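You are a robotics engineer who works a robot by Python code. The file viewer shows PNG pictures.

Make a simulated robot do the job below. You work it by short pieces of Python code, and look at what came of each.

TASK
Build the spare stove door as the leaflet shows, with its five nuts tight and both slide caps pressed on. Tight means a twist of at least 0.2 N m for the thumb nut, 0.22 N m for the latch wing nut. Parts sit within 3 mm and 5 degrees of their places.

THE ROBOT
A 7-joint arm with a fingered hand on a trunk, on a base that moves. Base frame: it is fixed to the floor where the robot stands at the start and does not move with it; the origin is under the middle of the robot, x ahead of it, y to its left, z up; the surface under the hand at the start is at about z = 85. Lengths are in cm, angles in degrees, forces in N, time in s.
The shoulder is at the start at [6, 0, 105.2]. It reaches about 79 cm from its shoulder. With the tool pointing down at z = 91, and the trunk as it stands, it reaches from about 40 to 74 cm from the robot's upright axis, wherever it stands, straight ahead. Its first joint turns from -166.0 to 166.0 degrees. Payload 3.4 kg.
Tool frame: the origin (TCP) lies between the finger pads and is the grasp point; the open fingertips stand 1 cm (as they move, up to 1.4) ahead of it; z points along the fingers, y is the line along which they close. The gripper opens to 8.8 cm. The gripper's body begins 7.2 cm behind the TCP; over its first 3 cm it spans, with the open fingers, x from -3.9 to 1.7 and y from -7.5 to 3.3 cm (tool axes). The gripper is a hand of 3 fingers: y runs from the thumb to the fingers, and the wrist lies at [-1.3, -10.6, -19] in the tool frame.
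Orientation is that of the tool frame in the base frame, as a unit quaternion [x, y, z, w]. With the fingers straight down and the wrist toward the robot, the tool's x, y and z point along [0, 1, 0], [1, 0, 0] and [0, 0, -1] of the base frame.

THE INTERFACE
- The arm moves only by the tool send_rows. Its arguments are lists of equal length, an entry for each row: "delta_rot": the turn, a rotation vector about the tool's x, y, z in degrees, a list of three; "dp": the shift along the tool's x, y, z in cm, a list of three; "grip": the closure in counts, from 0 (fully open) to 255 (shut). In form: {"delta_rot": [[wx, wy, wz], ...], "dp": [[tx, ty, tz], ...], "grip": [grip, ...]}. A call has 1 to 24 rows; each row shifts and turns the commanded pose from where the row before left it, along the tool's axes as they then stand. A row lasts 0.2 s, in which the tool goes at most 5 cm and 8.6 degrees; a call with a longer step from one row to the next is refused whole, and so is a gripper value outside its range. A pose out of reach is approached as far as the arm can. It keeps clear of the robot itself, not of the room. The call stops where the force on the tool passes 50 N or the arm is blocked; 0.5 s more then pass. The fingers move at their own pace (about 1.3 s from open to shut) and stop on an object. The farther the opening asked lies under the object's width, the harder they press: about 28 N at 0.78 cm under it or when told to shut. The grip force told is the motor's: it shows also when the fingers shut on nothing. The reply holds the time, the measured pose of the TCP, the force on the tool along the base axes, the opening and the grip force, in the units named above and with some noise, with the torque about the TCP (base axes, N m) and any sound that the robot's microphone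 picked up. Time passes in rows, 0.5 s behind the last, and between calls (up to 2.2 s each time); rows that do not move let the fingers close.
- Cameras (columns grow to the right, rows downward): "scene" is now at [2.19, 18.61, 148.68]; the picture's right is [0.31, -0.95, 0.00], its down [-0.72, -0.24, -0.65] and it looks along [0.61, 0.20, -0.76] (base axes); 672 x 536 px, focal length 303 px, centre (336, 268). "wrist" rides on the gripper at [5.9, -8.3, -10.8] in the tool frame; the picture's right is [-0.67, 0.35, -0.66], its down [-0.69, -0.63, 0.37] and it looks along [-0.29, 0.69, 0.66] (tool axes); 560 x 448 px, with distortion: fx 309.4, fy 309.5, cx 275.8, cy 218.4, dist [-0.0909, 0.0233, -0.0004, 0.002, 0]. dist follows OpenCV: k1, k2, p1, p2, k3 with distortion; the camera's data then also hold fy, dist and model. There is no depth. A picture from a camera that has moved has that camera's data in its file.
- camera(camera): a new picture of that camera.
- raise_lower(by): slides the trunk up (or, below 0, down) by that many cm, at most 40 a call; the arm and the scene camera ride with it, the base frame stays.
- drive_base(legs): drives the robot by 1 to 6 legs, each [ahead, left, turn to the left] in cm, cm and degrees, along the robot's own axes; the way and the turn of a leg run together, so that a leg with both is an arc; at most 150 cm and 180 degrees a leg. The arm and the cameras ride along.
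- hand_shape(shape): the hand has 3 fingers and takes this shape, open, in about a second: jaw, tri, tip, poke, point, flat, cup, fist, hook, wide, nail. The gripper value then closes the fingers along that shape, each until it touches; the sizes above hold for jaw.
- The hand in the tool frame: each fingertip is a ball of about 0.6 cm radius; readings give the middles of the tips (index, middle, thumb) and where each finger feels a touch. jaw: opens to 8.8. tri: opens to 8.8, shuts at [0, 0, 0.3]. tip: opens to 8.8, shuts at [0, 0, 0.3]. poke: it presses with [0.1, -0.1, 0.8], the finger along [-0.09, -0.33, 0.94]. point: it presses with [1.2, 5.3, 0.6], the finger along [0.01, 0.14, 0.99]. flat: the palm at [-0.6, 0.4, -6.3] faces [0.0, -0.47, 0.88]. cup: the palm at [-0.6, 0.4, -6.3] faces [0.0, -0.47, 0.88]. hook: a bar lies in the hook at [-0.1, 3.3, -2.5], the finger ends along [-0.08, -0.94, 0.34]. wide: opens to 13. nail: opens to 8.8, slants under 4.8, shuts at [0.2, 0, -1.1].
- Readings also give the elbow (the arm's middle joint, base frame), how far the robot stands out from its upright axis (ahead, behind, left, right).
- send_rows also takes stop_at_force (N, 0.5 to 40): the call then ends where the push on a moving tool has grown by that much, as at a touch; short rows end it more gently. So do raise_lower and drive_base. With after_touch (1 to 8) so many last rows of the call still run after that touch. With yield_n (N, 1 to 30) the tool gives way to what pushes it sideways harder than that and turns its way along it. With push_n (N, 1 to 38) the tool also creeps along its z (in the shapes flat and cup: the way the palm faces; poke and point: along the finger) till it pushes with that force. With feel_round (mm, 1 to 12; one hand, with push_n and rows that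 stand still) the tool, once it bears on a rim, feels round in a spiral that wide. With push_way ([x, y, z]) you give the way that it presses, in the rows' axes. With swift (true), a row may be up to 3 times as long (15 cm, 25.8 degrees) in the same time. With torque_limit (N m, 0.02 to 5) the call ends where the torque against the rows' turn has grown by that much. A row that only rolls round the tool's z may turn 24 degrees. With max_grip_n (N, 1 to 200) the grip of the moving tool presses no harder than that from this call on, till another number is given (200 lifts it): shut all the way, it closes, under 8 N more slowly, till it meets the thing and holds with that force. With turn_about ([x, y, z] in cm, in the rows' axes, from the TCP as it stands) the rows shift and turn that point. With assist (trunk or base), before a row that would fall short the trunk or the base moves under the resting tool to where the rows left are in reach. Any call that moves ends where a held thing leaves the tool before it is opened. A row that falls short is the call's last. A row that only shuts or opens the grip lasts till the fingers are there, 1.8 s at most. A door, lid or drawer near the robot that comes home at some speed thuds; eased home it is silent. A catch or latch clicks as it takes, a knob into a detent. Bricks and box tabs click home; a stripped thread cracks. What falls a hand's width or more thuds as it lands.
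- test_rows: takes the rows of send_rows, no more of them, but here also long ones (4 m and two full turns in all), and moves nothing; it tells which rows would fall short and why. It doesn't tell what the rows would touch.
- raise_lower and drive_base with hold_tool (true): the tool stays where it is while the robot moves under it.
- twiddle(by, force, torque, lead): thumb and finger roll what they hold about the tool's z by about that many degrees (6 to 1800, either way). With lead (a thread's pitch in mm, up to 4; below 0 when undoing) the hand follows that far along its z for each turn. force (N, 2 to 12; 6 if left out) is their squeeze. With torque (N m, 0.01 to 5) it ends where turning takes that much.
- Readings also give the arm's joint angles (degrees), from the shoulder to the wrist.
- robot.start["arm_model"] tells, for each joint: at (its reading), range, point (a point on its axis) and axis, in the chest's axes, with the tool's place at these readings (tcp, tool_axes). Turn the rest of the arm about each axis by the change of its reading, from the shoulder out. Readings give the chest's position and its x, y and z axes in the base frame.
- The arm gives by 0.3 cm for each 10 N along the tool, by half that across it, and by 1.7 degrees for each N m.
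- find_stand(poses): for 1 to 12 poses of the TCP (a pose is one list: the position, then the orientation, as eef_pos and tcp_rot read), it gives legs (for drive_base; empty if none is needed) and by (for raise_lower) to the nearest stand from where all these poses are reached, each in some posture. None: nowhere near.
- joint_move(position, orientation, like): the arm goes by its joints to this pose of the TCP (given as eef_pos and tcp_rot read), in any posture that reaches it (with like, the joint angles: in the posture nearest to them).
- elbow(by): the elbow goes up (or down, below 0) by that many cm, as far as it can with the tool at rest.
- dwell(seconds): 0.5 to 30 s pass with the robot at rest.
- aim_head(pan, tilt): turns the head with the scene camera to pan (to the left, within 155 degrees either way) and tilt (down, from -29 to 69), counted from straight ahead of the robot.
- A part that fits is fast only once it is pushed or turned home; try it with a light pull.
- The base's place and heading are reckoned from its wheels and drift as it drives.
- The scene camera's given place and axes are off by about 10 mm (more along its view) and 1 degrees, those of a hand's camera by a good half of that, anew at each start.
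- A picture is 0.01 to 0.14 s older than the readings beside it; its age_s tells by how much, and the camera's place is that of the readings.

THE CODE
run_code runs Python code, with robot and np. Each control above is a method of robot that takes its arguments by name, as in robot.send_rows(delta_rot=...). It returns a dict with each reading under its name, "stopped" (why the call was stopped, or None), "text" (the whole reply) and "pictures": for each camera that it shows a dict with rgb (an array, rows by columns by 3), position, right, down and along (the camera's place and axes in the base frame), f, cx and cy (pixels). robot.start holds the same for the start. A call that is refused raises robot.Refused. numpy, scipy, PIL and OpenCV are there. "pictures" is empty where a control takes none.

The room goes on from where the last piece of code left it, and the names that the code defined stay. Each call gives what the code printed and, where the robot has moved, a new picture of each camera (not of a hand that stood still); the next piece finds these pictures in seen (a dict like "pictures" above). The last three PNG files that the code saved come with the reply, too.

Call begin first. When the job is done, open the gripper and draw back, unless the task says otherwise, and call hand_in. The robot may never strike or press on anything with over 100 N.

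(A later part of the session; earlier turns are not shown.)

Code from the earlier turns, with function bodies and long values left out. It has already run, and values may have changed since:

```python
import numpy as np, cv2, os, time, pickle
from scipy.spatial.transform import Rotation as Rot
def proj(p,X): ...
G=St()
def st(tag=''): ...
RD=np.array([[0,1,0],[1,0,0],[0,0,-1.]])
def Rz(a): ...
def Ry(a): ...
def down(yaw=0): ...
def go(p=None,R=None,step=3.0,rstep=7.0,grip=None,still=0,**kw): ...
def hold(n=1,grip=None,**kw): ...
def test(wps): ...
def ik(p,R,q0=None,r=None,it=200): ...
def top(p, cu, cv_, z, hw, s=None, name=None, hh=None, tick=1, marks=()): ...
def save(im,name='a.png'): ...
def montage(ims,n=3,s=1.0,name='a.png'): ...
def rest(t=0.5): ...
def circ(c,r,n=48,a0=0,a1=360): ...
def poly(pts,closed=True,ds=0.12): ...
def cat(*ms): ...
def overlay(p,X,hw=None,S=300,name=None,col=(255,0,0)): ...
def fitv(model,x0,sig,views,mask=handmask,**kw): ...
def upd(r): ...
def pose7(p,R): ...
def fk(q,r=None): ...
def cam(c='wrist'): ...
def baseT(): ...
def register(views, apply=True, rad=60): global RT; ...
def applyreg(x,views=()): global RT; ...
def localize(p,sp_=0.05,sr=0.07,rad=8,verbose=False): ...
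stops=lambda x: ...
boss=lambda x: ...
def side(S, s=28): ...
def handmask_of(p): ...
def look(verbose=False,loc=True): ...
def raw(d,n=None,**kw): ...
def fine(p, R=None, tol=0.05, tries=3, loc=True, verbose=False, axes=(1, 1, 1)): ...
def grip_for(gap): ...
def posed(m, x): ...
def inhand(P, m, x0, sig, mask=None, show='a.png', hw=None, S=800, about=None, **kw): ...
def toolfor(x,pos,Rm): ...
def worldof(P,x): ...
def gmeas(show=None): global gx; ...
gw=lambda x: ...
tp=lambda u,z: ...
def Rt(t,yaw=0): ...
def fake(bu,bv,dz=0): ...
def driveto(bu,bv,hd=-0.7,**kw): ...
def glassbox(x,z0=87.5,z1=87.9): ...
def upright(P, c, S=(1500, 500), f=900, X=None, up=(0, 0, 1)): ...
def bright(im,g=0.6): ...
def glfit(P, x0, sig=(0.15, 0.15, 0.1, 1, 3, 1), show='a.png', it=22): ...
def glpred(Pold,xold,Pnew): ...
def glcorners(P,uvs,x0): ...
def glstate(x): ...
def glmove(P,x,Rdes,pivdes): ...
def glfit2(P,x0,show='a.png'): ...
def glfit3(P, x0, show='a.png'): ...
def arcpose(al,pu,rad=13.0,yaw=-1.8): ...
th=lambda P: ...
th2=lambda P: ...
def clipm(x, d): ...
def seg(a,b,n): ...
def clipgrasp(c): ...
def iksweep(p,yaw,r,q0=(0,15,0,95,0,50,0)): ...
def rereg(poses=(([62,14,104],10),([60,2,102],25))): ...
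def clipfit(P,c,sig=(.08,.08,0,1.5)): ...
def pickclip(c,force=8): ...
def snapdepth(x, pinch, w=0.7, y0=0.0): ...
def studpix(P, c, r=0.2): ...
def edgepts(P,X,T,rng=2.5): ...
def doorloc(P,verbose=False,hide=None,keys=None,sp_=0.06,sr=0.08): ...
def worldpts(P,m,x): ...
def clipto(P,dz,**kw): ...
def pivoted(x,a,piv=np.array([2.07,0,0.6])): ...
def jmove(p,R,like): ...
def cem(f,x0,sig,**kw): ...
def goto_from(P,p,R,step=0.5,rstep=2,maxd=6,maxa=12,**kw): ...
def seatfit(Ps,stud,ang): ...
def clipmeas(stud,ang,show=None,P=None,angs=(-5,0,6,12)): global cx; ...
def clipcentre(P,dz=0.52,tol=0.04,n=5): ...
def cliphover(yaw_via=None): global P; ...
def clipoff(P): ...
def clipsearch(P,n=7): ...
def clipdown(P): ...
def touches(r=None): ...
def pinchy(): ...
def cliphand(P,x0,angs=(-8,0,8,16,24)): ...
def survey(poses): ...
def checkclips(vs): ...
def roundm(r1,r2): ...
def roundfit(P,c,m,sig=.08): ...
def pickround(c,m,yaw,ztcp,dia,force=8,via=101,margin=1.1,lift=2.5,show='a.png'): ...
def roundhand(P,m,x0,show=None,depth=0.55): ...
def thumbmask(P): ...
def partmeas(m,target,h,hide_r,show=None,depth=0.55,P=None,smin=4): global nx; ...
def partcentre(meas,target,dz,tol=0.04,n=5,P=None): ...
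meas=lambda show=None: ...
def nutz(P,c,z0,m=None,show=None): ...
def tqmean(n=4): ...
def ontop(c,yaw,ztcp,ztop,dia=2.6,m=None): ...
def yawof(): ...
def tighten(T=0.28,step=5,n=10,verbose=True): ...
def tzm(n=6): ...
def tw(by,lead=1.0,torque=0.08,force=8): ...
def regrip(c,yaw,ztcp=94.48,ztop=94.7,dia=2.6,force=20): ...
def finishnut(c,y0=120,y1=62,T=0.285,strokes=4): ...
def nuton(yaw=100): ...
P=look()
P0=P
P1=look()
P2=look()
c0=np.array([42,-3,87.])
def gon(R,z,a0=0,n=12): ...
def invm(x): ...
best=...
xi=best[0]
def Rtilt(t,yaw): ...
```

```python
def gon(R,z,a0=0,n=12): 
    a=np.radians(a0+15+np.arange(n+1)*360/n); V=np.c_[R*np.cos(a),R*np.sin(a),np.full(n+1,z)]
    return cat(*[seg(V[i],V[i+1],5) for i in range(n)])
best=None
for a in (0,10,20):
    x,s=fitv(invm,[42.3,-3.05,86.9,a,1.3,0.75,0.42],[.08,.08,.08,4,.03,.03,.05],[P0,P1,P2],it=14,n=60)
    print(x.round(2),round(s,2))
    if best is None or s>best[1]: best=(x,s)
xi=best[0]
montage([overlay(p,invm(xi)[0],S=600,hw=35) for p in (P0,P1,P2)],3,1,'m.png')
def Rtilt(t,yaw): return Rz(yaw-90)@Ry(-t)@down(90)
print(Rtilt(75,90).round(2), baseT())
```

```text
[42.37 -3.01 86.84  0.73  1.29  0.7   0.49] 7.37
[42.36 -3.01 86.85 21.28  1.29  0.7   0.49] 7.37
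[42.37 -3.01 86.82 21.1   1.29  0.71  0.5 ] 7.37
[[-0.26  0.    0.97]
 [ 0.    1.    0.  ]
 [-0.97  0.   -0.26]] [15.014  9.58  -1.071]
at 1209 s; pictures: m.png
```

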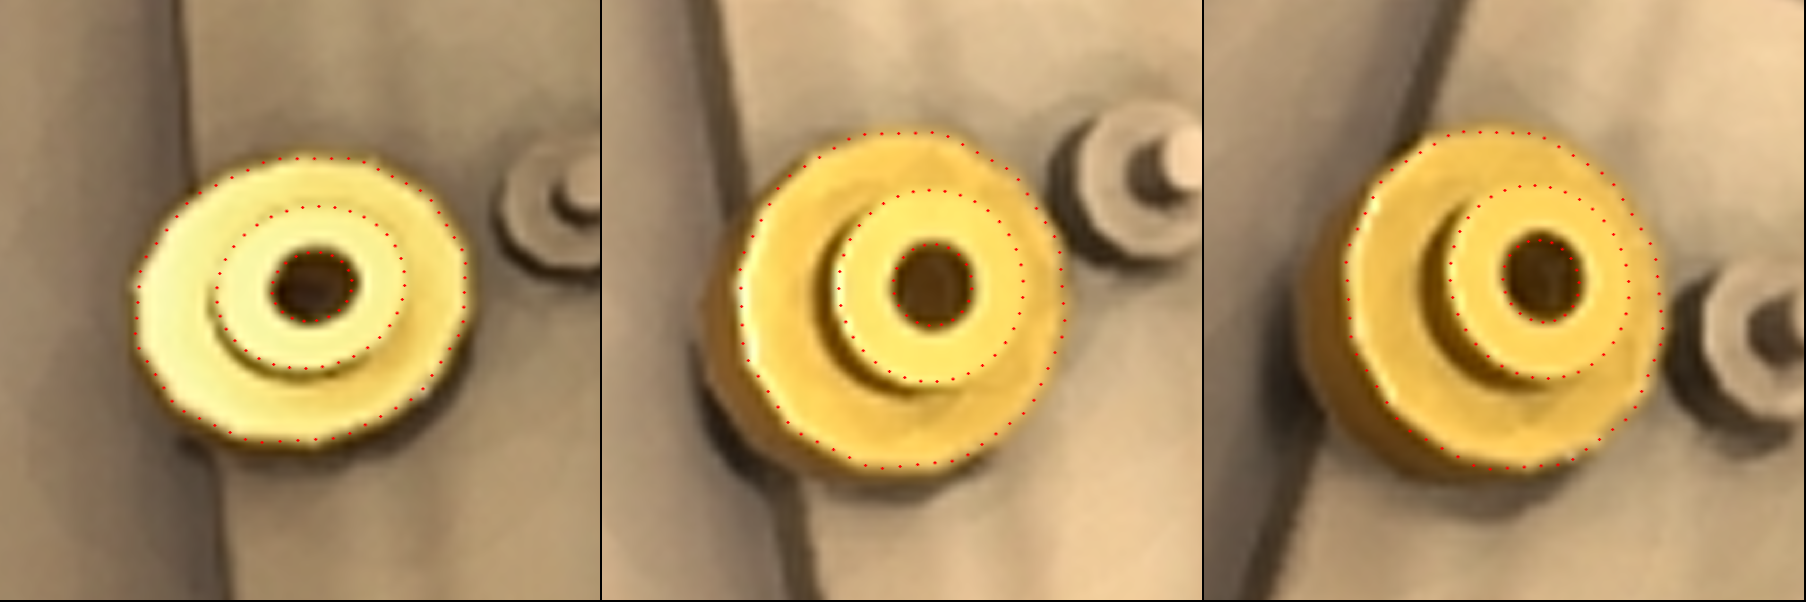

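```python
from scipy.ndimage import map_coordinates, gaussian_filter
def radial(P,c,r0=1.1,r1=1.5,n=180):
    a=np.radians(np.arange(n)*360/n); rr=np.linspace(r0,r1,41)
    X=np.array(c)+np.stack([np.outer(np.cos(a),rr),np.outer(np.sin(a),rr),np.zeros((n,41))],-1)
    px=np.array(proj(P,X.reshape(-1,3)))[:,:2]
    im=P['rgb'].astype(float); V=np.stack([map_coordinates(im[...,k],[px[:,1],px[:,0]],order=3) for k in range(3)],-1).reshape(n,41,3)
    g=np.linalg.norm(np.gradient(V,axis=1),axis=2)**3; return a,(g*rr).sum(1)/g.sum(1)
def flats(P,c,ns=(12,14,16,18,20)):
    a,r=radial(P,c); r=r-gaussian_filter(r,8,mode='wrap'); r=np.clip(r,-.04,.04); out={}
    for n in ns:
        z=(r*np.exp(1j*n*a)).mean()*2; out[n]=(round(abs(z),4),round((np.degrees(np.angle(z))/n+180/n)%(360/n),1))
    return out
for p in (P0,P1,P2): print(flats(p,xi[:3]))
ims=[top(p,42.37,-3.01,86.85,1.8,150,None) for p in (P0,P1,P2)]
montage(ims,3,1,'m.png')
```

```text
{12: (np.float64(0.0035), np.float64(17.1)), 14: (np.float64(0.012), np.float64(20.8)), 16: (np.float64(0.0023), np.float64(5.6)), 18: (np.float64(0.0019), np.float64(16.5)), 20: (np.float64(0.0003), np.float64(16.6))}
{12: (np.float64(0.0064), np.float64(15.1)), 14: (np.float64(0.0067), np.float64(21.4)), 16: (np.float64(0.0029), np.float64(16.3)), 18: (np.float64(0.0009), np.float64(15.7)), 20: (np.float64(0.0031), np.float64(9.2))}
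{12: (np.float64(0.0031), np.float64(2.4)), 14: (np.float64(0.0099), np.float64(23.4)), 16: (np.float64(0.0063), np.float64(9.5)), 18: (np.float64(0.0017), np.float64(6.2)), 20: (np.float64(0.0019), np.float64(13.6))}
at 1209 s; pictures: m.png
```

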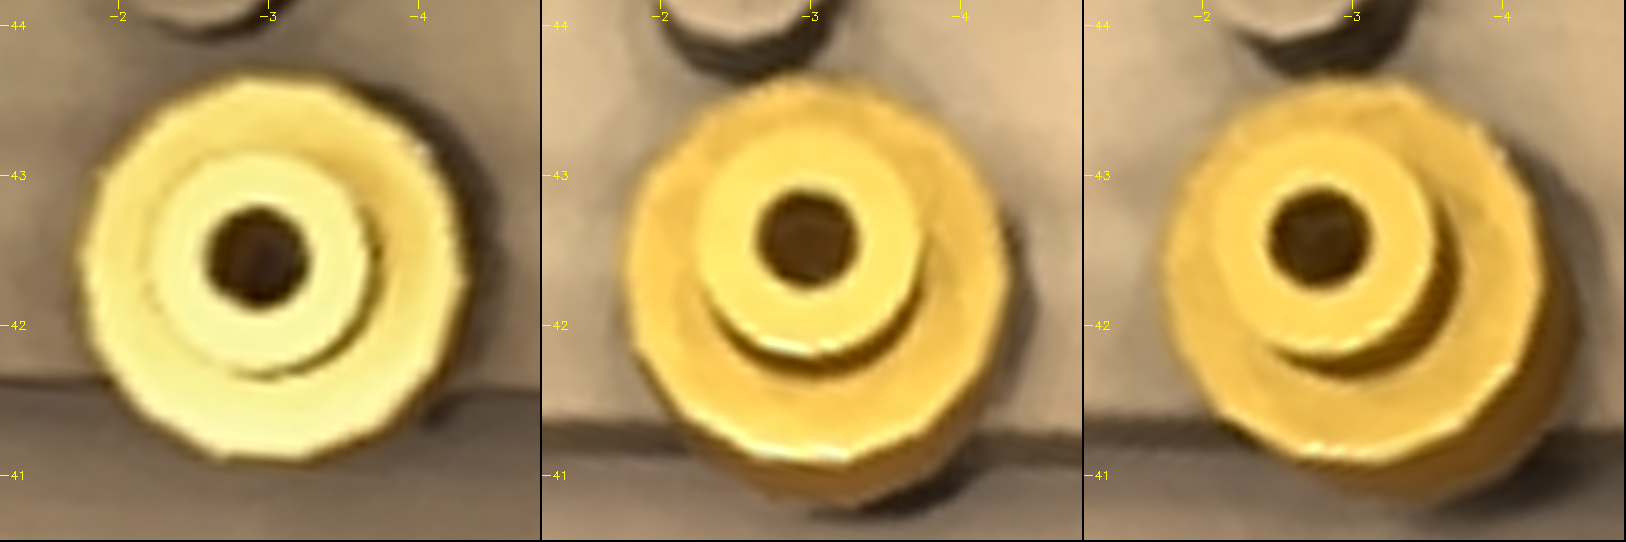

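```python
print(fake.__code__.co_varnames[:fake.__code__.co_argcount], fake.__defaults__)
cN=np.array([42.37,-3.01,86.65])
for yaw in (73.6,99.3):
    poses=[pose7(cN,Rtilt(78,yaw)),pose7(cN+[0,0,3],Rtilt(40,yaw)),pose7(cN+[9,-12,3],Rtilt(0,yaw)),pose7(cN+[9,-12,1],Rtilt(-50,yaw))]
    r=robot.find_stand(poses=poses); print(yaw,r['text'])
upd(robot.aim_head(pan=155,tilt=45)); A=cam('scene')['rgb']; upd(robot.aim_head(pan=-120,tilt=50)); B=cam('scene')['rgb']; upd(robot.aim_head(pan=-8,tilt=58))
save(np.hstack([A,B]),'m.png')
```

```text
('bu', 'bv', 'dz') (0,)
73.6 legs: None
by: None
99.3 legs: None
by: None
at 1218 s; pictures: scene, wrist, m.png
```

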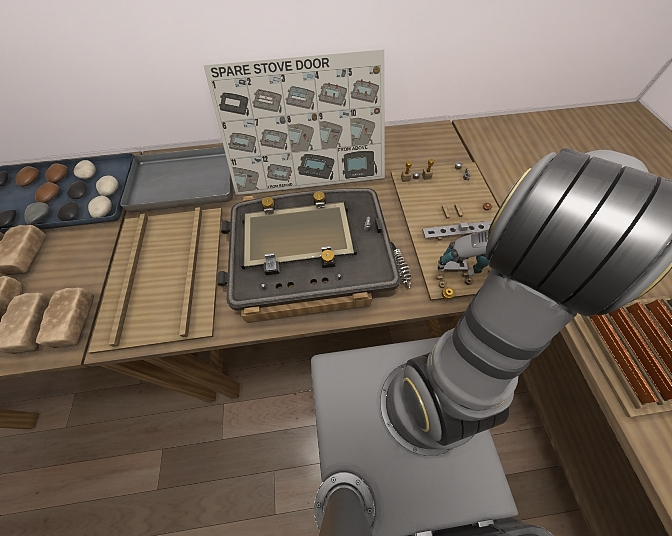

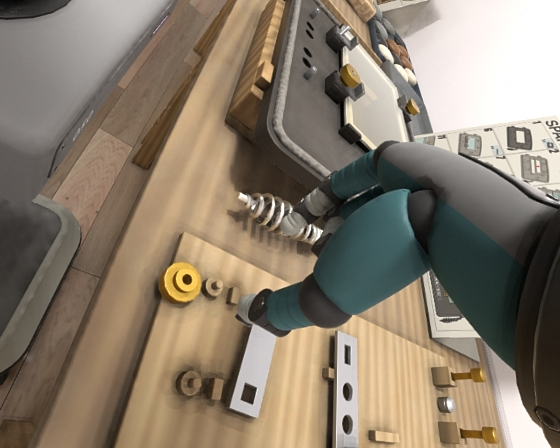

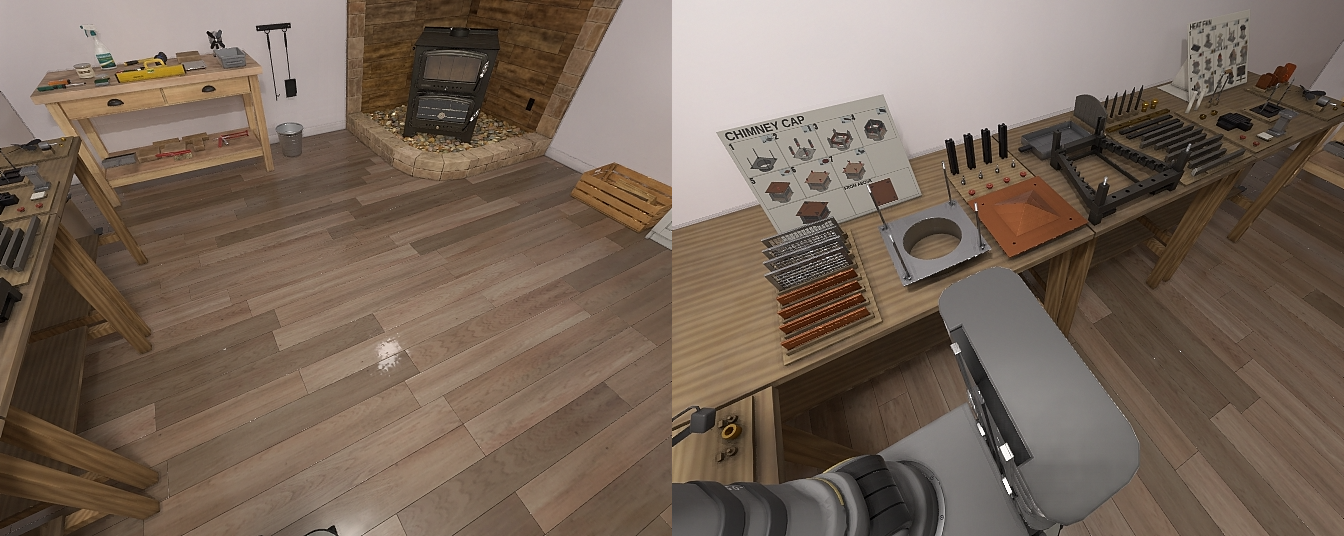

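```python
am=robot.start['arm_model']; print([j['range'] for j in am['joints']] if 'joints' in am else am)
def pathik(poses,r,q0):
    q=np.array(q0,float); out=[]
    for p,R in poses:
        q,e=ik(np.array(p,float),R,q,r,it=80); out.append((q.round(0),round(e,2)))
    return out
W=np.array([51.5,-15,87.3])
for bu in (-15,-8,0):
  for dz in (0,-12):
    for yaw in (73.6,):
        poses=[(cN+[0,0,10],Rtilt(t,yaw)) for t in (0,25,50,78)]+[(cN,Rtilt(78,yaw)),(W+[0,0,3],Rtilt(0,40)),(W+[0,0,3],Rtilt(-25,0)),(W,Rtilt(-50,0))]
        o=pathik(poses,fake(bu,9.6,dz),[0,20,-20,90,30,60,-90]); print(bu,dz,yaw,[e for q,e in o]); print('   ',o[4][0],o[-1][0])
```

```text
{'at': [-6.09, -9.41, -3.14, 89.08, -2.47, 63.37, 3.19], 'range': [[-164.0, 164.0], [-84.0, 118.0], [-147.0, 147.0], [2.0, 147.0], [-164.0, 164.0], [-115.0, 115.0], [-172.0, 172.0]], 'point': [[6.05, -0.05, -15.32], [6.06, -0.06, 0.03], [4.79, -0.2, 7.74], [5.21, -0.36, 26.28], [14.37, 0.07, 31.42], [35.13, 1.12, 35.2], [39.34, 1.13, 29.61]], 'axis': [[-0.0005, 0.0006, -1.0], [-0.1061, 0.9943, 0.0006], [-0.1621, -0.0179, 0.9866], [-0.0522, 0.9986, 0.0096], [0.9827, 0.0496, 0.1787], [-0.0445, 0.9985, -0.0328], [0.6014, 0.0005, -0.799]], 'slides': [False, False, False, False, False, False, False], 'tcp': [45.71, 2.4, 16.21], 'tool_axes': [[-0.0001, 1.0, 0.0006], [1.0, 0.0001, -0.0006], [-0.0006, 0.0006, -1.0]]}
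-15 0 73.6 [np.float64(0.01), np.float64(0.01), np.float64(2.14), np.float64(18.15), np.float64(12.0), np.float64(3.32), np.float64(1.91), np.float64(4.64)]
    [ -37.   97.  -71.  116.  164.   99. -172.] [ 33.  95. -72.   9. 134.  76. -32.]
-15 -12 73.6 [np.float64(1.1), np.float64(59.07), np.float64(69.89), np.float64(0.0), np.float64(0.01), np.float64(41.94), np.float64(57.64), np.float64(4.5)]
    [ 40.  27.  11. 118. 116.  57. 127.] [ 36.  83. -44.   5. 104.  79. -22.]
-8 0 73.6 [np.float64(0.0), np.float64(0.01), np.float64(5.67), np.float64(19.97), np.float64(13.79), np.float64(0.01), np.float64(0.0), np.float64(1.0)]
    [ -39.   96.  -67.  131.  164.  111. -172.] [ 35.  94. -71.  14. 132.  88. -36.]
-8 -12 73.6 [np.float64(0.0), np.float64(0.0), np.float64(0.0), np.float64(14.02), np.float64(16.74), np.float64(0.75), np.float64(0.01), np.float64(0.92)]
    [ -29.   36.  -69.  133.  128.   88. -172.] [ 37.  80. -49.  14. 107.  92. -28.]
0 0 73.6 [np.float64(0.0), np.float64(0.01), np.float64(7.52), np.float64(22.73), np.float64(17.95), np.float64(0.0), np.float64(0.0), np.float64(0.0)]
    [ -39.   96.  -60.  147.  164.  115. -172.] [ 19.  87. -70.  57. 127. 107. -56.]
0 -12 73.6 [np.float64(0.0), np.float64(0.0), np.float64(0.01), np.float64(13.58), np.float64(21.34), np.float64(0.01), np.float64(0.0), np.float64(0.02)]
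    [   2.    4.  -45.  147.  105.   73. -172.] [ 30.  57. -36.  58.  86.  96. -51.]
at 1218 s; pictures: none, as the robot has not moved
```

```python
W=np.array([51.5,-15,87.4])
for bu in (-6,-2,2):
  for dz in (0,-10):
    for yw in (0,-20,20):
        yaw=73.6
        poses=[(cN+[0,0,10],Rtilt(t,yaw)) for t in (0,25,45)]+[(cN,Rtilt(45,yaw)),(cN+[2,0,3],Rtilt(20,60)),(W+[0,0,3],Rtilt(0,30)),(W+[0,0,3],Rtilt(-25,yw)),(W,Rtilt(-45,yw)),(W+[0,0,4],Rtilt(0,yw)),(W,Rtilt(45,yw)),(W+[0,0,2],Rtilt(0,yw)),(W,Rtilt(-45,yw))]
        o=pathik(poses,fake(bu,9.6,dz),[0,20,-20,90,30,60,-90]); print(bu,dz,yw,max(float(e) for q,e in o),o[3][0],o[7][0],o[9][0])
```

```text
-6 0 0 10.19 [  49.   29.   16.  122.   86.   42. -172.] [ 42.  77.  -2.  33.  60.  77. -47.] [-14.  48. -38.  98.  44.  -8. -64.]
-6 0 -20 10.19 [  49.   29.   16.  122.   86.   42. -172.] [ 43.  57.   0.  71.  72.  53. -56.] [-31.  72. -65.  85.  23.  19.  -6.]
-6 0 20 57.03 [  49.   29.   16.  122.   86.   42. -172.] [ 42.  90.  -1.   8.  54.  92. -47.] [ 76.  83. -18.  74.  53. 106.  88.]
-6 -10 0 2.93 [  33.   12.   -1.  122.   77.   51. -172.] [ 41.  67.  -7.  34.  63.  83. -39.] [-25.  39. -53.  97.  15.   6. -38.]
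-6 -10 -20 2.93 [  33.   12.   -1.  122.   77.   51. -172.] [ 37.  46.  -9.  71.  71.  60. -45.] [-29.  53. -61.  84.  -1.  26.   1.]
-6 -10 20 51.97 [  33.   12.   -1.  122.   77.   51. -172.] [ 42.  81.  -4.   9.  59.  97. -40.] [ 30.  19.  -3. 121. 133.  29. 154.]
-2 0 0 11.82 [  34.   23.   -4.  130.   90.   52. -172.] [ 40.  66. -12.  55.  70.  78. -59.] [  8.  35. -11. 109.  50. -22. -86.]
-2 0 -20 11.82 [  34.   23.   -4.  130.   90.   52. -172.] [ 38.  52. -12.  82.  83.  59. -64.] [-37.  70. -69.  98.  40.  14. -22.]
-2 0 20 45.2 [  34.   23.   -4.  130.   90.   52. -172.] [ 43.  90. -11.   9.  64.  97. -49.] [ 18.  32.  -9. 114. 164.  22. 137.]
-2 -10 0 4.06 [  27.    6.  -12.  130.   76.   54. -172.] [ 39.  56. -14.  55.  68.  83. -50.] [-30.  33. -57. 108.  20.   2. -46.]
-2 -10 -20 4.06 [  27.    6.  -12.  130.   76.   54. -172.] [ 34.  40. -16.  82.  76.  64. -52.] [-37.  49. -67.  97.   0.  21.  -1.]
-2 -10 20 4.06 [  27.    6.  -12.  130.   76.   54. -172.] [ 42.  75. -11.  19.  64. 101. -46.] [  61.   22.   39.  113.   49.   -9. -119.]
2 0 0 13.15 [  23.   20.  -21.  137.   91.   59. -172.] [ 36.  61. -23.  68.  78.  82. -68.] [ 16.  29.  -5. 119.  41. -27. -82.]
2 0 -20 13.15 [  23.   20.  -21.  137.   91.   59. -172.] [ 32.  50. -23.  91.  89.  66. -71.] [-42.  68. -70. 109.  59.  10. -43.]
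2 0 20 13.15 [  23.   20.  -21.  137.   91.   59. -172.] [ 41.  80. -21.  30.  70.  99. -61.] [ -28.   51.  -63.  123.  144.   42. -172.]
2 -10 0 4.8 [  14.   -0.  -30.  136.   73.   56. -172.] [ 34.  50. -26.  68.  75.  88. -58.] [-35.  26. -62. 118.  31.  -3. -61.]
2 -10 -20 4.8 [  14.   -0.  -30.  136.   73.   56. -172.] [ 27.  37. -30.  91.  82.  70. -58.] [-45.  49. -75. 108.  11.  16. -12.]
2 -10 20 4.8 [  14.   -0.  -30.  136.   73.   56. -172.] [ 41.  70. -22.  31.  71. 106. -53.] [ -25.   19.  -59.  122.  120.   20. -172.]
at 1218 s; pictures: none, as the robot has not moved
```

```python
for Wp in ([52,-38],[56,-36],[50,-34]):
  W=np.r_[Wp,86.5]
  for yw in (-60,-45,-30):
    poses=[(W+[0,0,6],Rtilt(0,yw)),(W+[0,0,3],Rtilt(25,yw)),(W-[0,0,.6],Rtilt(45,yw)),(W+[0,0,2],Rtilt(20,yw)),(W+[0,0,2],Rtilt(0,yw)),(W+[0,0,2],Rtilt(-25,yw)),(W,Rtilt(-45,yw))]
    o=pathik(poses,fake(15,9.6,0),[50,30,0,90,0,50,0]); print(Wp,yw,max(float(e) for q,e in o),o[2][0],o[4][0],o[6][0])
```

```text
[52, -38] -60 0.02 [ 12.  64. -45.  78. -27.  30.  36.] [57. 39. -1. 87. -3. 17.  5.] [106.  67.  51.  81.  18.  23. -30.]
[52, -38] -45 0.02 [  5.  63. -54.  90. -12.   9.  17.] [ 72.  42.  16.  85.   2.  19. -21.] [ 97.  71.  43.  62.  21.  46. -38.]
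[52, -38] -30 0.02 [ 13.  52. -44.  99.  10.  -9. -26.] [ 81.  47.  26.  79.   7.  27. -44.] [ 83.  84.  36.  28.  21.  73. -40.]
[56, -36] -60 0.01 [ 12.  65. -40.  70. -29.  38.  38.] [48. 41. -5. 85. -6. 18. 13.] [103.  67.  53.  83.  14.  17. -24.]
[56, -36] -45 0.02 [  4.  64. -51.  85. -20.  16.  26.] [ 64.  42.  12.  83.  -1.  19. -13.] [ 94.  70.  45.  66.  20.  40. -35.]
[56, -36] -30 0.02 [  5.  58. -50.  95.   1.  -3.  -8.] [ 75.  47.  25.  79.   4.  25. -36.] [ 83.  81.  39.  37.  19.  65. -38.]
[50, -34] -60 0.02 [  2.  60. -50.  92. -29.  26.  41.] [ 57.  31.  -0. 101.  -8.  11.  10.] [117.  67.  59.  95.   7.  17. -25.]
[50, -34] -45 0.02 [ -5.  62. -59. 103.  -6.   4.  14.] [ 77.  34.  20.  99.   1.  13. -20.] [108.  66.  49.  80.  18.  38. -40.]
[50, -34] -30 0.02 [  9.  46. -43. 111.  21. -14. -39.] [ 87.  39.  30.  94.  11.  21. -48.] [ 95.  70.  38.  61.  24.  60. -47.]
('p', 'sp_', 'sr', 'rad', 'verbose', 'x', 'sc', 'e', 'R')
at 1218 s; pictures: none, as the robot has not moved
```

```python
invn=cat(circ([0,0,0],1.28,48),circ([0,0,0.5],0.7,36),circ([0,0,0.5],0.3,20))
c=np.array([42.37,-3.01,86.84]); R=down(73.6)
hold(1,grip=grip_for(3.6))
go([c[0],c[1],91],R,stop_at_force=6); rest(); P=look(); c,s=roundfit(P,c,invn); print(c,s); assert s>4
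goto_from(P,np.r_[c[:2],88.3],R,step=0.7,stop_at_force=3); rest(); P=look(); c,s=roundfit(P,c,invn,.05); print(c,s); assert s>4
goto_from(P,np.r_[c[:2],87.15],R,step=0.4,stop_at_force=3); st()
raw([0,0,-0.35],n=5,stop_at_force=1.5); rest(); st()
P=look(); c2,s=roundfit(P,c,invn,.05); print(c2,s,P['tp'],G.tips)
save(overlay(P,invn[0]+c2,S=700,hw=70),'m.png')
```

```text
[42.366 -2.961 86.84 ] 6.964038985040324
[42.409 -2.974 86.84 ] 5.6767013770097465
 p [42.41 -2.89 87.14] yaw 73.2 tilt 0.2 F [-0.3 -0.4 -1.1] T [ 0.01 -0.01 -0.03] gap 3.57 gf 0.1 stop: None 
 p [42.31 -2.88 86.84] yaw 73.2 tilt 0.1 F [ 1.  -0.2  2. ] T [ 0.04 -0.04 -0.05] gap 3.6 gf 0.0 stop: None mean force: [0.55, -0.47, 1.67] | touch: [[0.28, 2.63, 0.98], -, -]
[42.37  -2.895 86.84 ] 4.909504476604733 [42.388 -2.898 86.911] [[-0.04  2.42  0.27]
 [-0.7  -0.23 -3.9 ]
 [ 0.03 -2.47  0.2 ]]
at 1227 s; pictures: scene, wrist, m.png
```

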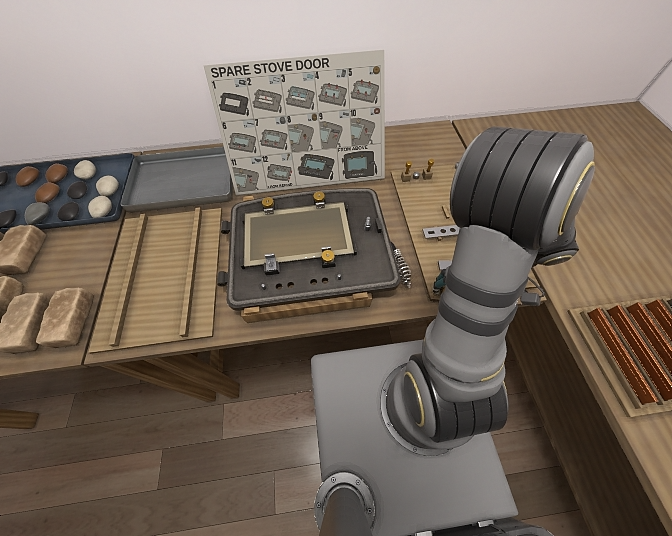

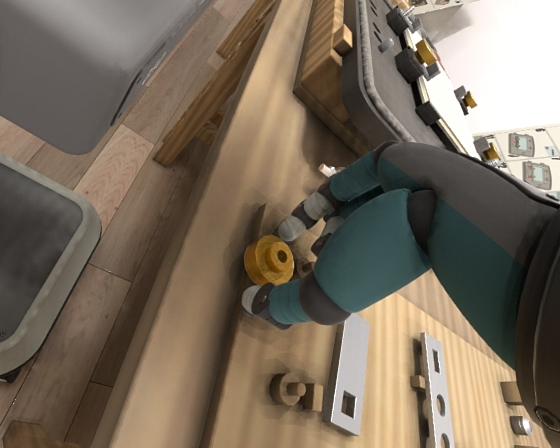

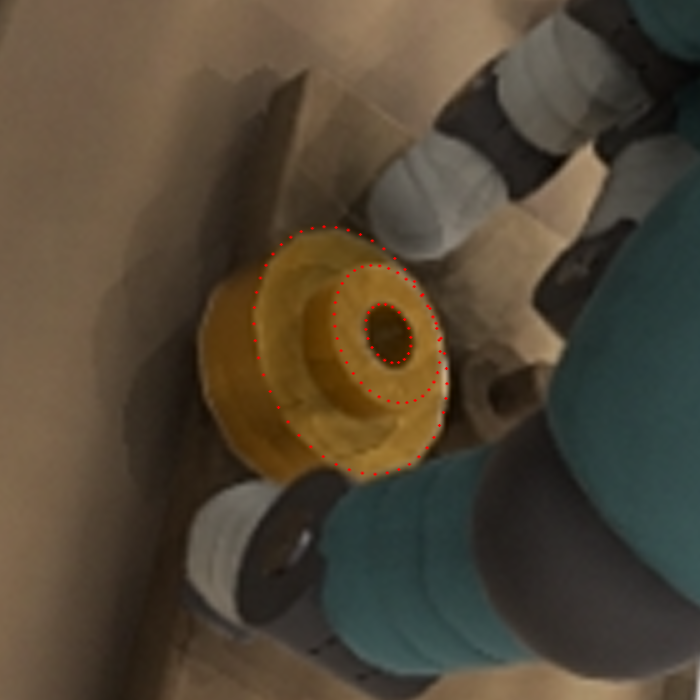

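```python
hold(1,grip=grip_for(2.95),max_grip_n=6); hold(2,grip=255,max_grip_n=6); rest(); st()
raw([0,0,1.0],n=6); rest(); st(); P=look(loc=False)
Q=dict(P);Q['mask']=thumbmask(P); x,s=inhand(Q,invn,[0,0,-0.05,0,0,0],[.06,.06,.06,3,3,0],hw=45,S=700,it=12,show='m.png'); print(x,s)
```

```text
p [42.32 -2.87 86.87] yaw 73.3 tilt 0.1 F [-0.2  0.3  0.6] T [0.04 0.01 0.01] gap 1.94 gf 6.2 stop: None mean force: [-0.53, -0.06, 0.85] | touch: [[0.01, 1.32, 0.47], -, [0.22, -1.18, 0.17]]
 p [42.44 -2.86 87.97] yaw 73.2 tilt 0.2 F [ 0.4  0.4 -1. ] T [ 0.01  0.02 -0.02] gap 1.92 gf 5.9 stop: None mean force: [0.02, 0.04, -0.6] | touch: [[-0.01, 1.17, 0.28], -, [0.03, -1.23, 0.24]]
[-0.031  0.042 -0.07  -0.754  0.174 -0.   ] 4.374920164442225
at 1232 s; pictures: scene, wrist, m.png
```

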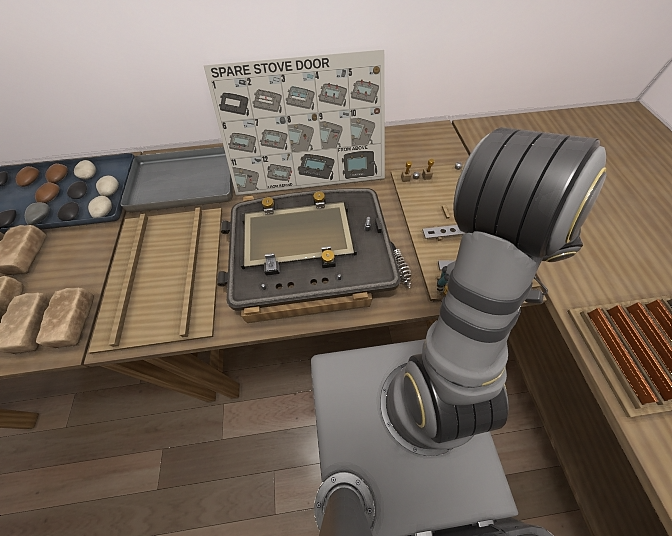

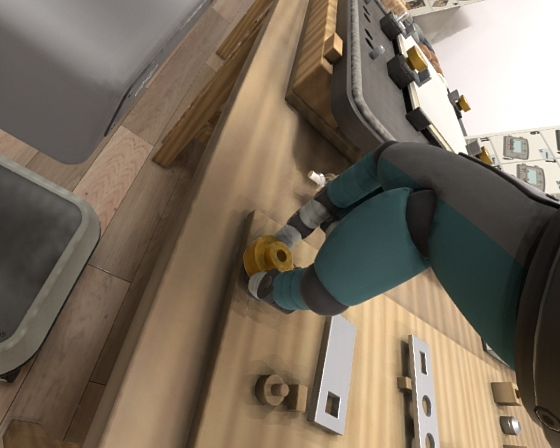

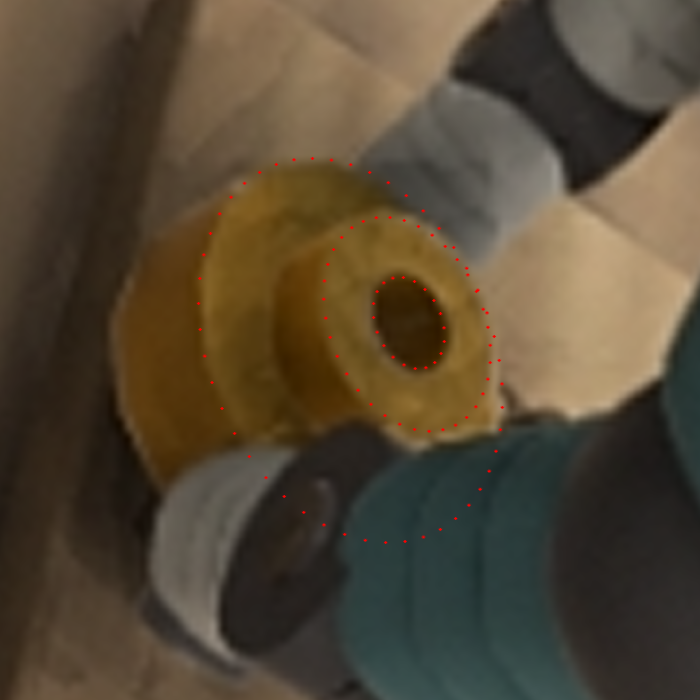

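```python
def carry(p,R=None,step=1.2,rstep=4,**kw):
    go(p,R,step=step,rstep=rstep,**kw)
    assert not G.r['stopped'],G.r['stopped']
    t=touches(); assert t[0] is not None and t[2] is not None,'lost'
raw([0,0,1.8],n=5); assert not G.r['stopped']
carry([51.5,-6,89.8],down(60),step=0.8); st()
carry([52,-20,89.8],down(10)); st()
carry([53,-38,89.5],down(-50)); st(); print(G.q)
rest(); P=look(loc=False); Q=dict(P);Q['mask']=thumbmask(P); x,s=inhand(Q,invn,[0,0,-0.05,0,0,0],[.06,.06,.06,3,3,0],hw=45,S=700,it=12,show='m.png'); print(x,s)
```

```text
p [51.51 -5.92 89.7 ] yaw 60.3 tilt 0.4 F [ 0.4 -0.3 -0.5] T [ 0.04  0.01 -0.01] gap 1.92 gf 5.9 stop: None touch: [[0.0, 1.18, 0.29], -, [0.16, -1.26, 0.2]]
 p [ 51.89 -19.98  89.86] yaw 10.0 tilt 0.2 F [-0.6  0.1 -0.7] T [-0.01  0.02  0.  ] gap 1.92 gf 6.2 stop: None touch: [[-0.02, 1.21, 0.3], -, [0.08, -1.17, 0.2]]
 p [ 52.88 -38.1   89.49] yaw -50.3 tilt 0.2 F [-0.3  0.4 -1.3] T [0.   0.03 0.02] gap 1.92 gf 5.8 stop: None touch: [[0.01, 1.18, 0.25], -, [0.12, -1.14, 0.19]]
[ 19.5  57.5 -60.6  84.   84.3  43.3 -56.9]
[-0.076  0.082 -0.042 -0.251  1.287  0.   ] 4.706523581539678
at 1244 s; pictures: scene, wrist, m.png
```

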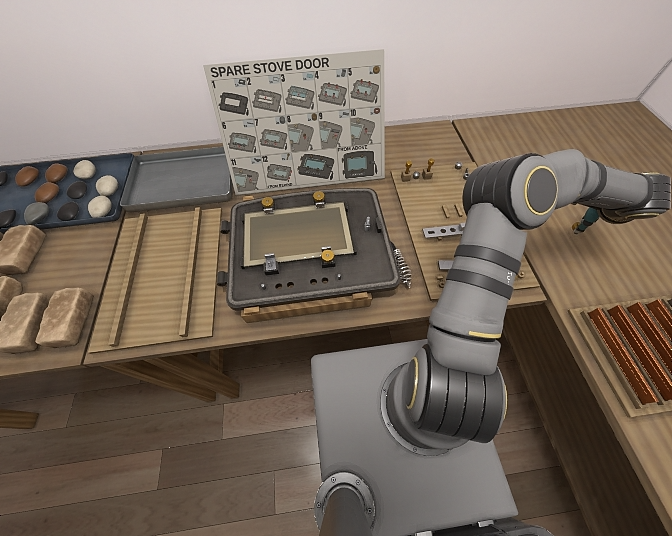

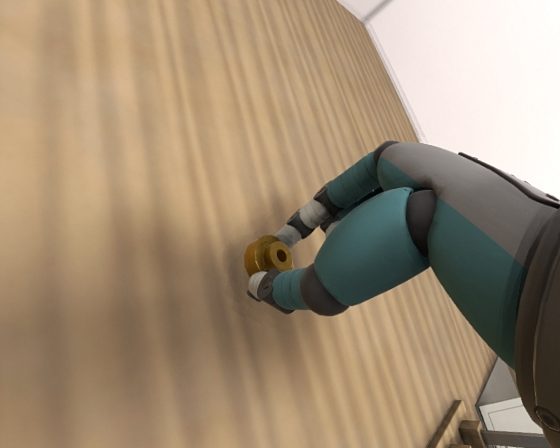

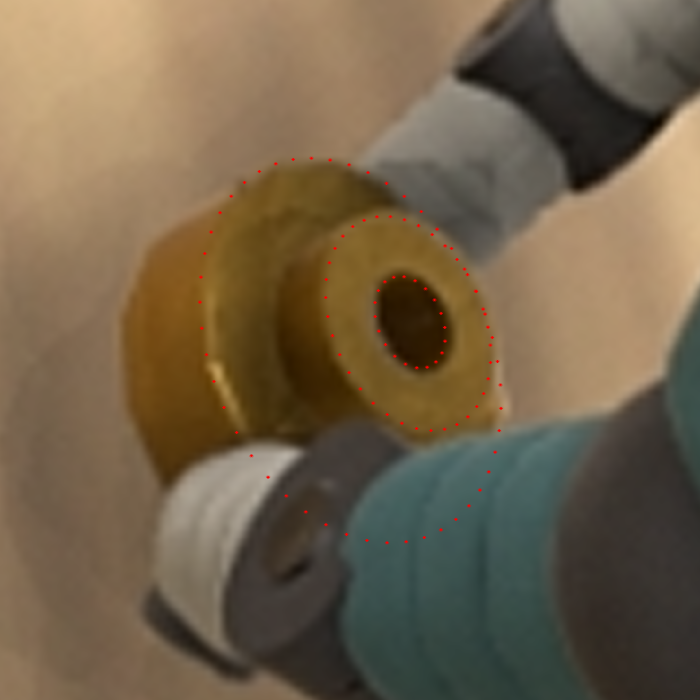

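```python
carry(G.p*[1,1,0]+[0,0,87.2],down(-50),step=0.6,stop_at_force=3)
raw([0,0,-1.6],n=16,stop_at_force=1.5); rest(); st()
pW=G.p.copy()
YW=-50
def tp(c,t,yaw=None,off=0.27):
    R=Rtilt(t,YW if yaw is None else yaw); return np.array(c)-R[:,2]*off,R
cW=pW-[0,0,0.27]
print(test([tp(cW+[0,0,1],0),tp(cW+[0,0,1],25),tp(cW+[0,0,1],45),tp(cW,45),tp(cW+[0,0,2],20),tp(cW+[0,0,2],-10),tp(cW+[0,0,2],-45),tp(cW+[0,0,.6],-45)]))
```

```text
p [ 53.03 -38.04  86.04] yaw -50.2 tilt 0.5 F [0.9 0.4 0.8] T [-0.02 -0.02  0.01] gap 1.92 gf 5.7 stop: None mean force: [0.44, 0.39, 1.1] | touch: [[-0.06, 1.32, 0.53], -, [0.1, -1.13, 0.23]]
every row is in reach
fingertips at the last pose, as now bent (base frame): [[65.1, -16.2, 86.4], [61.6, -19.1, 89.6], [62.2, -14.8, 86.5]]
at 1249 s; pictures: scene, wrist
```

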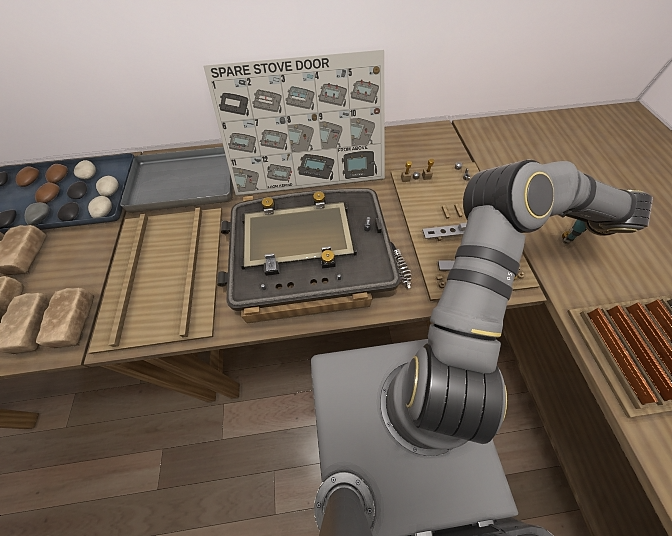

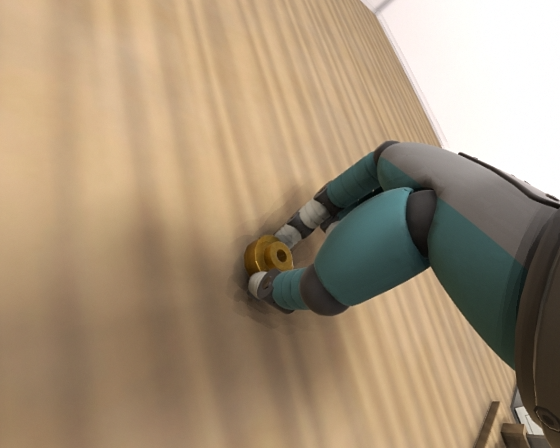

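```python
raw([0,0,0.04],n=1); hold(2,grip=grip_for(3.6)); raw([0,0,2.0],n=4); rest(); P=look(loc=False)
cI,s=roundfit(P,np.r_[pW[:2],85.95],invn); print(cI,s,P['tp'])
for t in (15,30,45):
    go(*tp(np.r_[cI[:2],87.7],t),step=1,rstep=4,stop_at_force=4); assert not G.r['stopped']
print(G.q); st()
go(*tp(np.r_[cI[:2],86.3],45),step=0.5,stop_at_force=3); rest(); P=look(loc=False)
save(overlay(P,invn[0]+cI,S=700,hw=70),'m.png')
```

```text
[ 52.956 -37.903  85.95 ] 5.275525428626549 [ 52.99  -37.865  88.132]
[ -4.7  85.5 -80.5  84.9  61.2  27.9 -30.6]
 p [ 53.29 -37.77  87.72] yaw -50.1 tilt 45.1 F [0.6 0.6 0.4] T [ 0.02 -0.05 -0.02] gap 3.49 gf 0.0 stop: None
at 1259 s; pictures: scene, wrist, m.png
```

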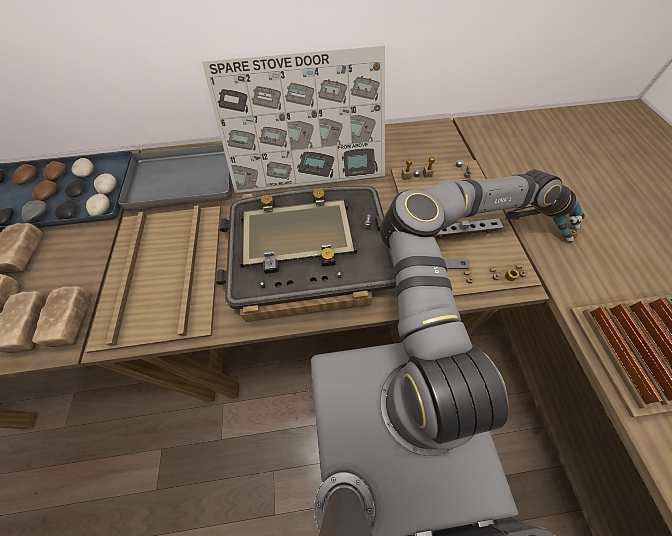

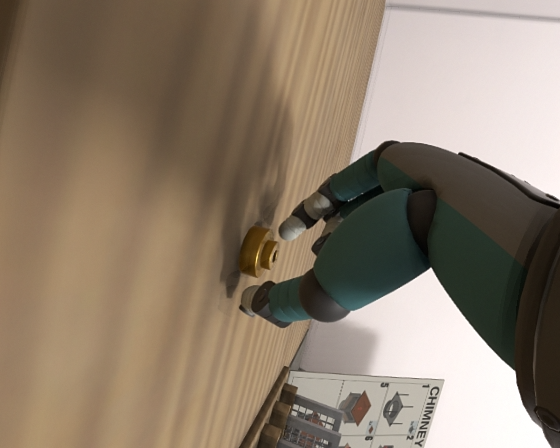

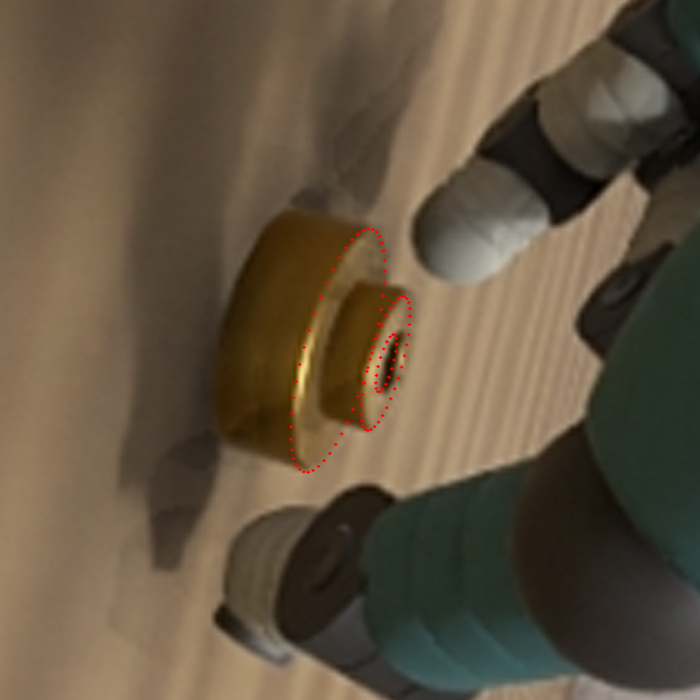

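```python
p,R=tp(np.r_[cI[:2],86.0],45); goto_from(P,p,R,stop_at_force=3)
raw([0,0,-0.45],n=6,stop_at_force=1.5); rest(); st(); P=look(loc=False); 
cc=P['tp']+P['tR'][:,2]*0.27; print('pinch centre',cc,'nut',cI, 'err in tool xy', (P['tR'].T@(np.r_[cI[:2],cc[2]]-cc)).round(2))
save(overlay(P,invn[0]+cI,S=700,hw=70),'m.png')
```

```text
p [ 53.11 -37.79  85.83] yaw -50.1 tilt 44.8 F [ 0.6 -0.2  1.5] T [0.01 0.02 0.01] gap 3.55 gf 0.0 stop: None mean force: [0.24, 0.22, 1.03] | touch: [[0.28, 2.57, 1.04], -, [0.27, -2.75, 1.03]]
pinch centre [ 53.    -37.926  85.658] nut [ 52.956 -37.903  85.95 ] err in tool xy [-0.01 -0.05  0.01]
at 1262 s; pictures: scene, wrist, m.png
```

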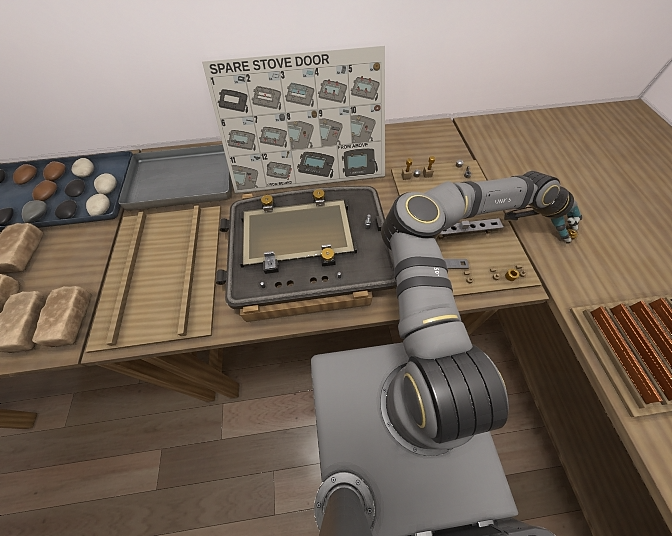

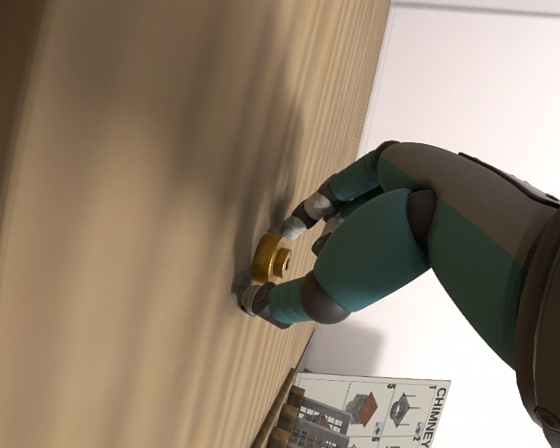

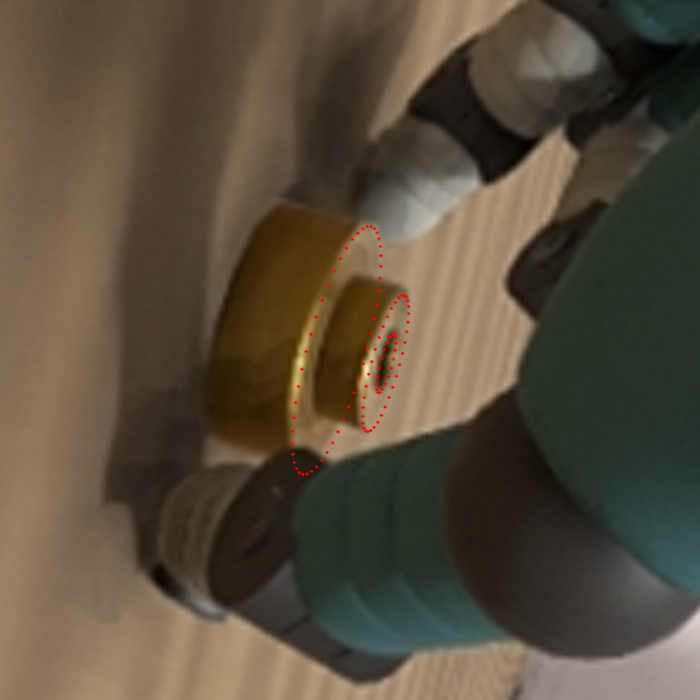

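```python
raw([0,0,0.05],n=1); hold(1,grip=grip_for(2.95),max_grip_n=6); hold(2,grip=255,max_grip_n=6); rest(); st()
raw([0,0,1.5],n=6); rest(); st(); assert touches()[2] is not None
Pa=look(loc=False)
for t in (25,0,-25,-45):
    carry(*tp(np.r_[cI[:2],87.6],t),step=0.6,rstep=3,stop_at_force=5)
rest(); st(); print(G.q); P=look(loc=False)
Q=dict(P);Q['mask']=thumbmask(P)
# expected pose in hand frame
Rn=(Rtilt(45,YW)@RD.T).T; x0=np.r_[np.array([0,0,-0.27])+Rn@[0,0,0.25],np.degrees(Rot.from_matrix(Rn).as_rotvec())]
x,s=inhand(Q,invn,x0,[.06,.06,.06,3,2,2],hw=45,S=700,it=12,show='m.png'); print(x0,x,s)
pw,Rw=worldof(P,x); print(pw,Rw[:,2])
```

```text
p [ 53.11 -37.93  86.02] yaw -50.1 tilt 44.8 F [ 0.6 -0.6 -0.6] T [-0.02  0.01  0.04] gap 2.09 gf 6.2 stop: None mean force: [-0.32, 0.27, 0.0] | touch: [[-0.08, 1.33, 0.31], -, [0.12, -1.1, 0.17]]
 p [ 53.16 -37.63  87.5 ] yaw -50.1 tilt 44.8 F [-0.  -0.3 -1.1] T [0.   0.03 0.01] gap 2.14 gf 6.0 stop: None mean force: [-0.29, 0.0, -0.79] | touch: [[0.03, 1.32, 0.29], -, [-0.03, -1.18, 0.2]]
 p [ 52.72 -38.03  87.79] yaw -49.8 tilt 45.1 F [ 0.1 -0.2 -0.5] T [ 0.01  0.06 -0.04] gap 2.18 gf 5.9 stop: None mean force: [0.02, 0.15, -0.98] | touch: [[-0.02, 1.23, 0.32], -, [-0.04, -1.29, 0.23]]
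[ 51.9  63.3 -37.   68.9  99.1  70.9 -55. ]
[  0.     -0.177  -0.093  42.05  -19.608  47.338] [  0.058  -0.11   -0.111  39.996 -19.205  48.668] 5.586357767969999
[ 52.762 -38.14   87.659] [-0.764 -0.644  0.033]
at 1276 s; pictures: scene, wrist, m.png
```

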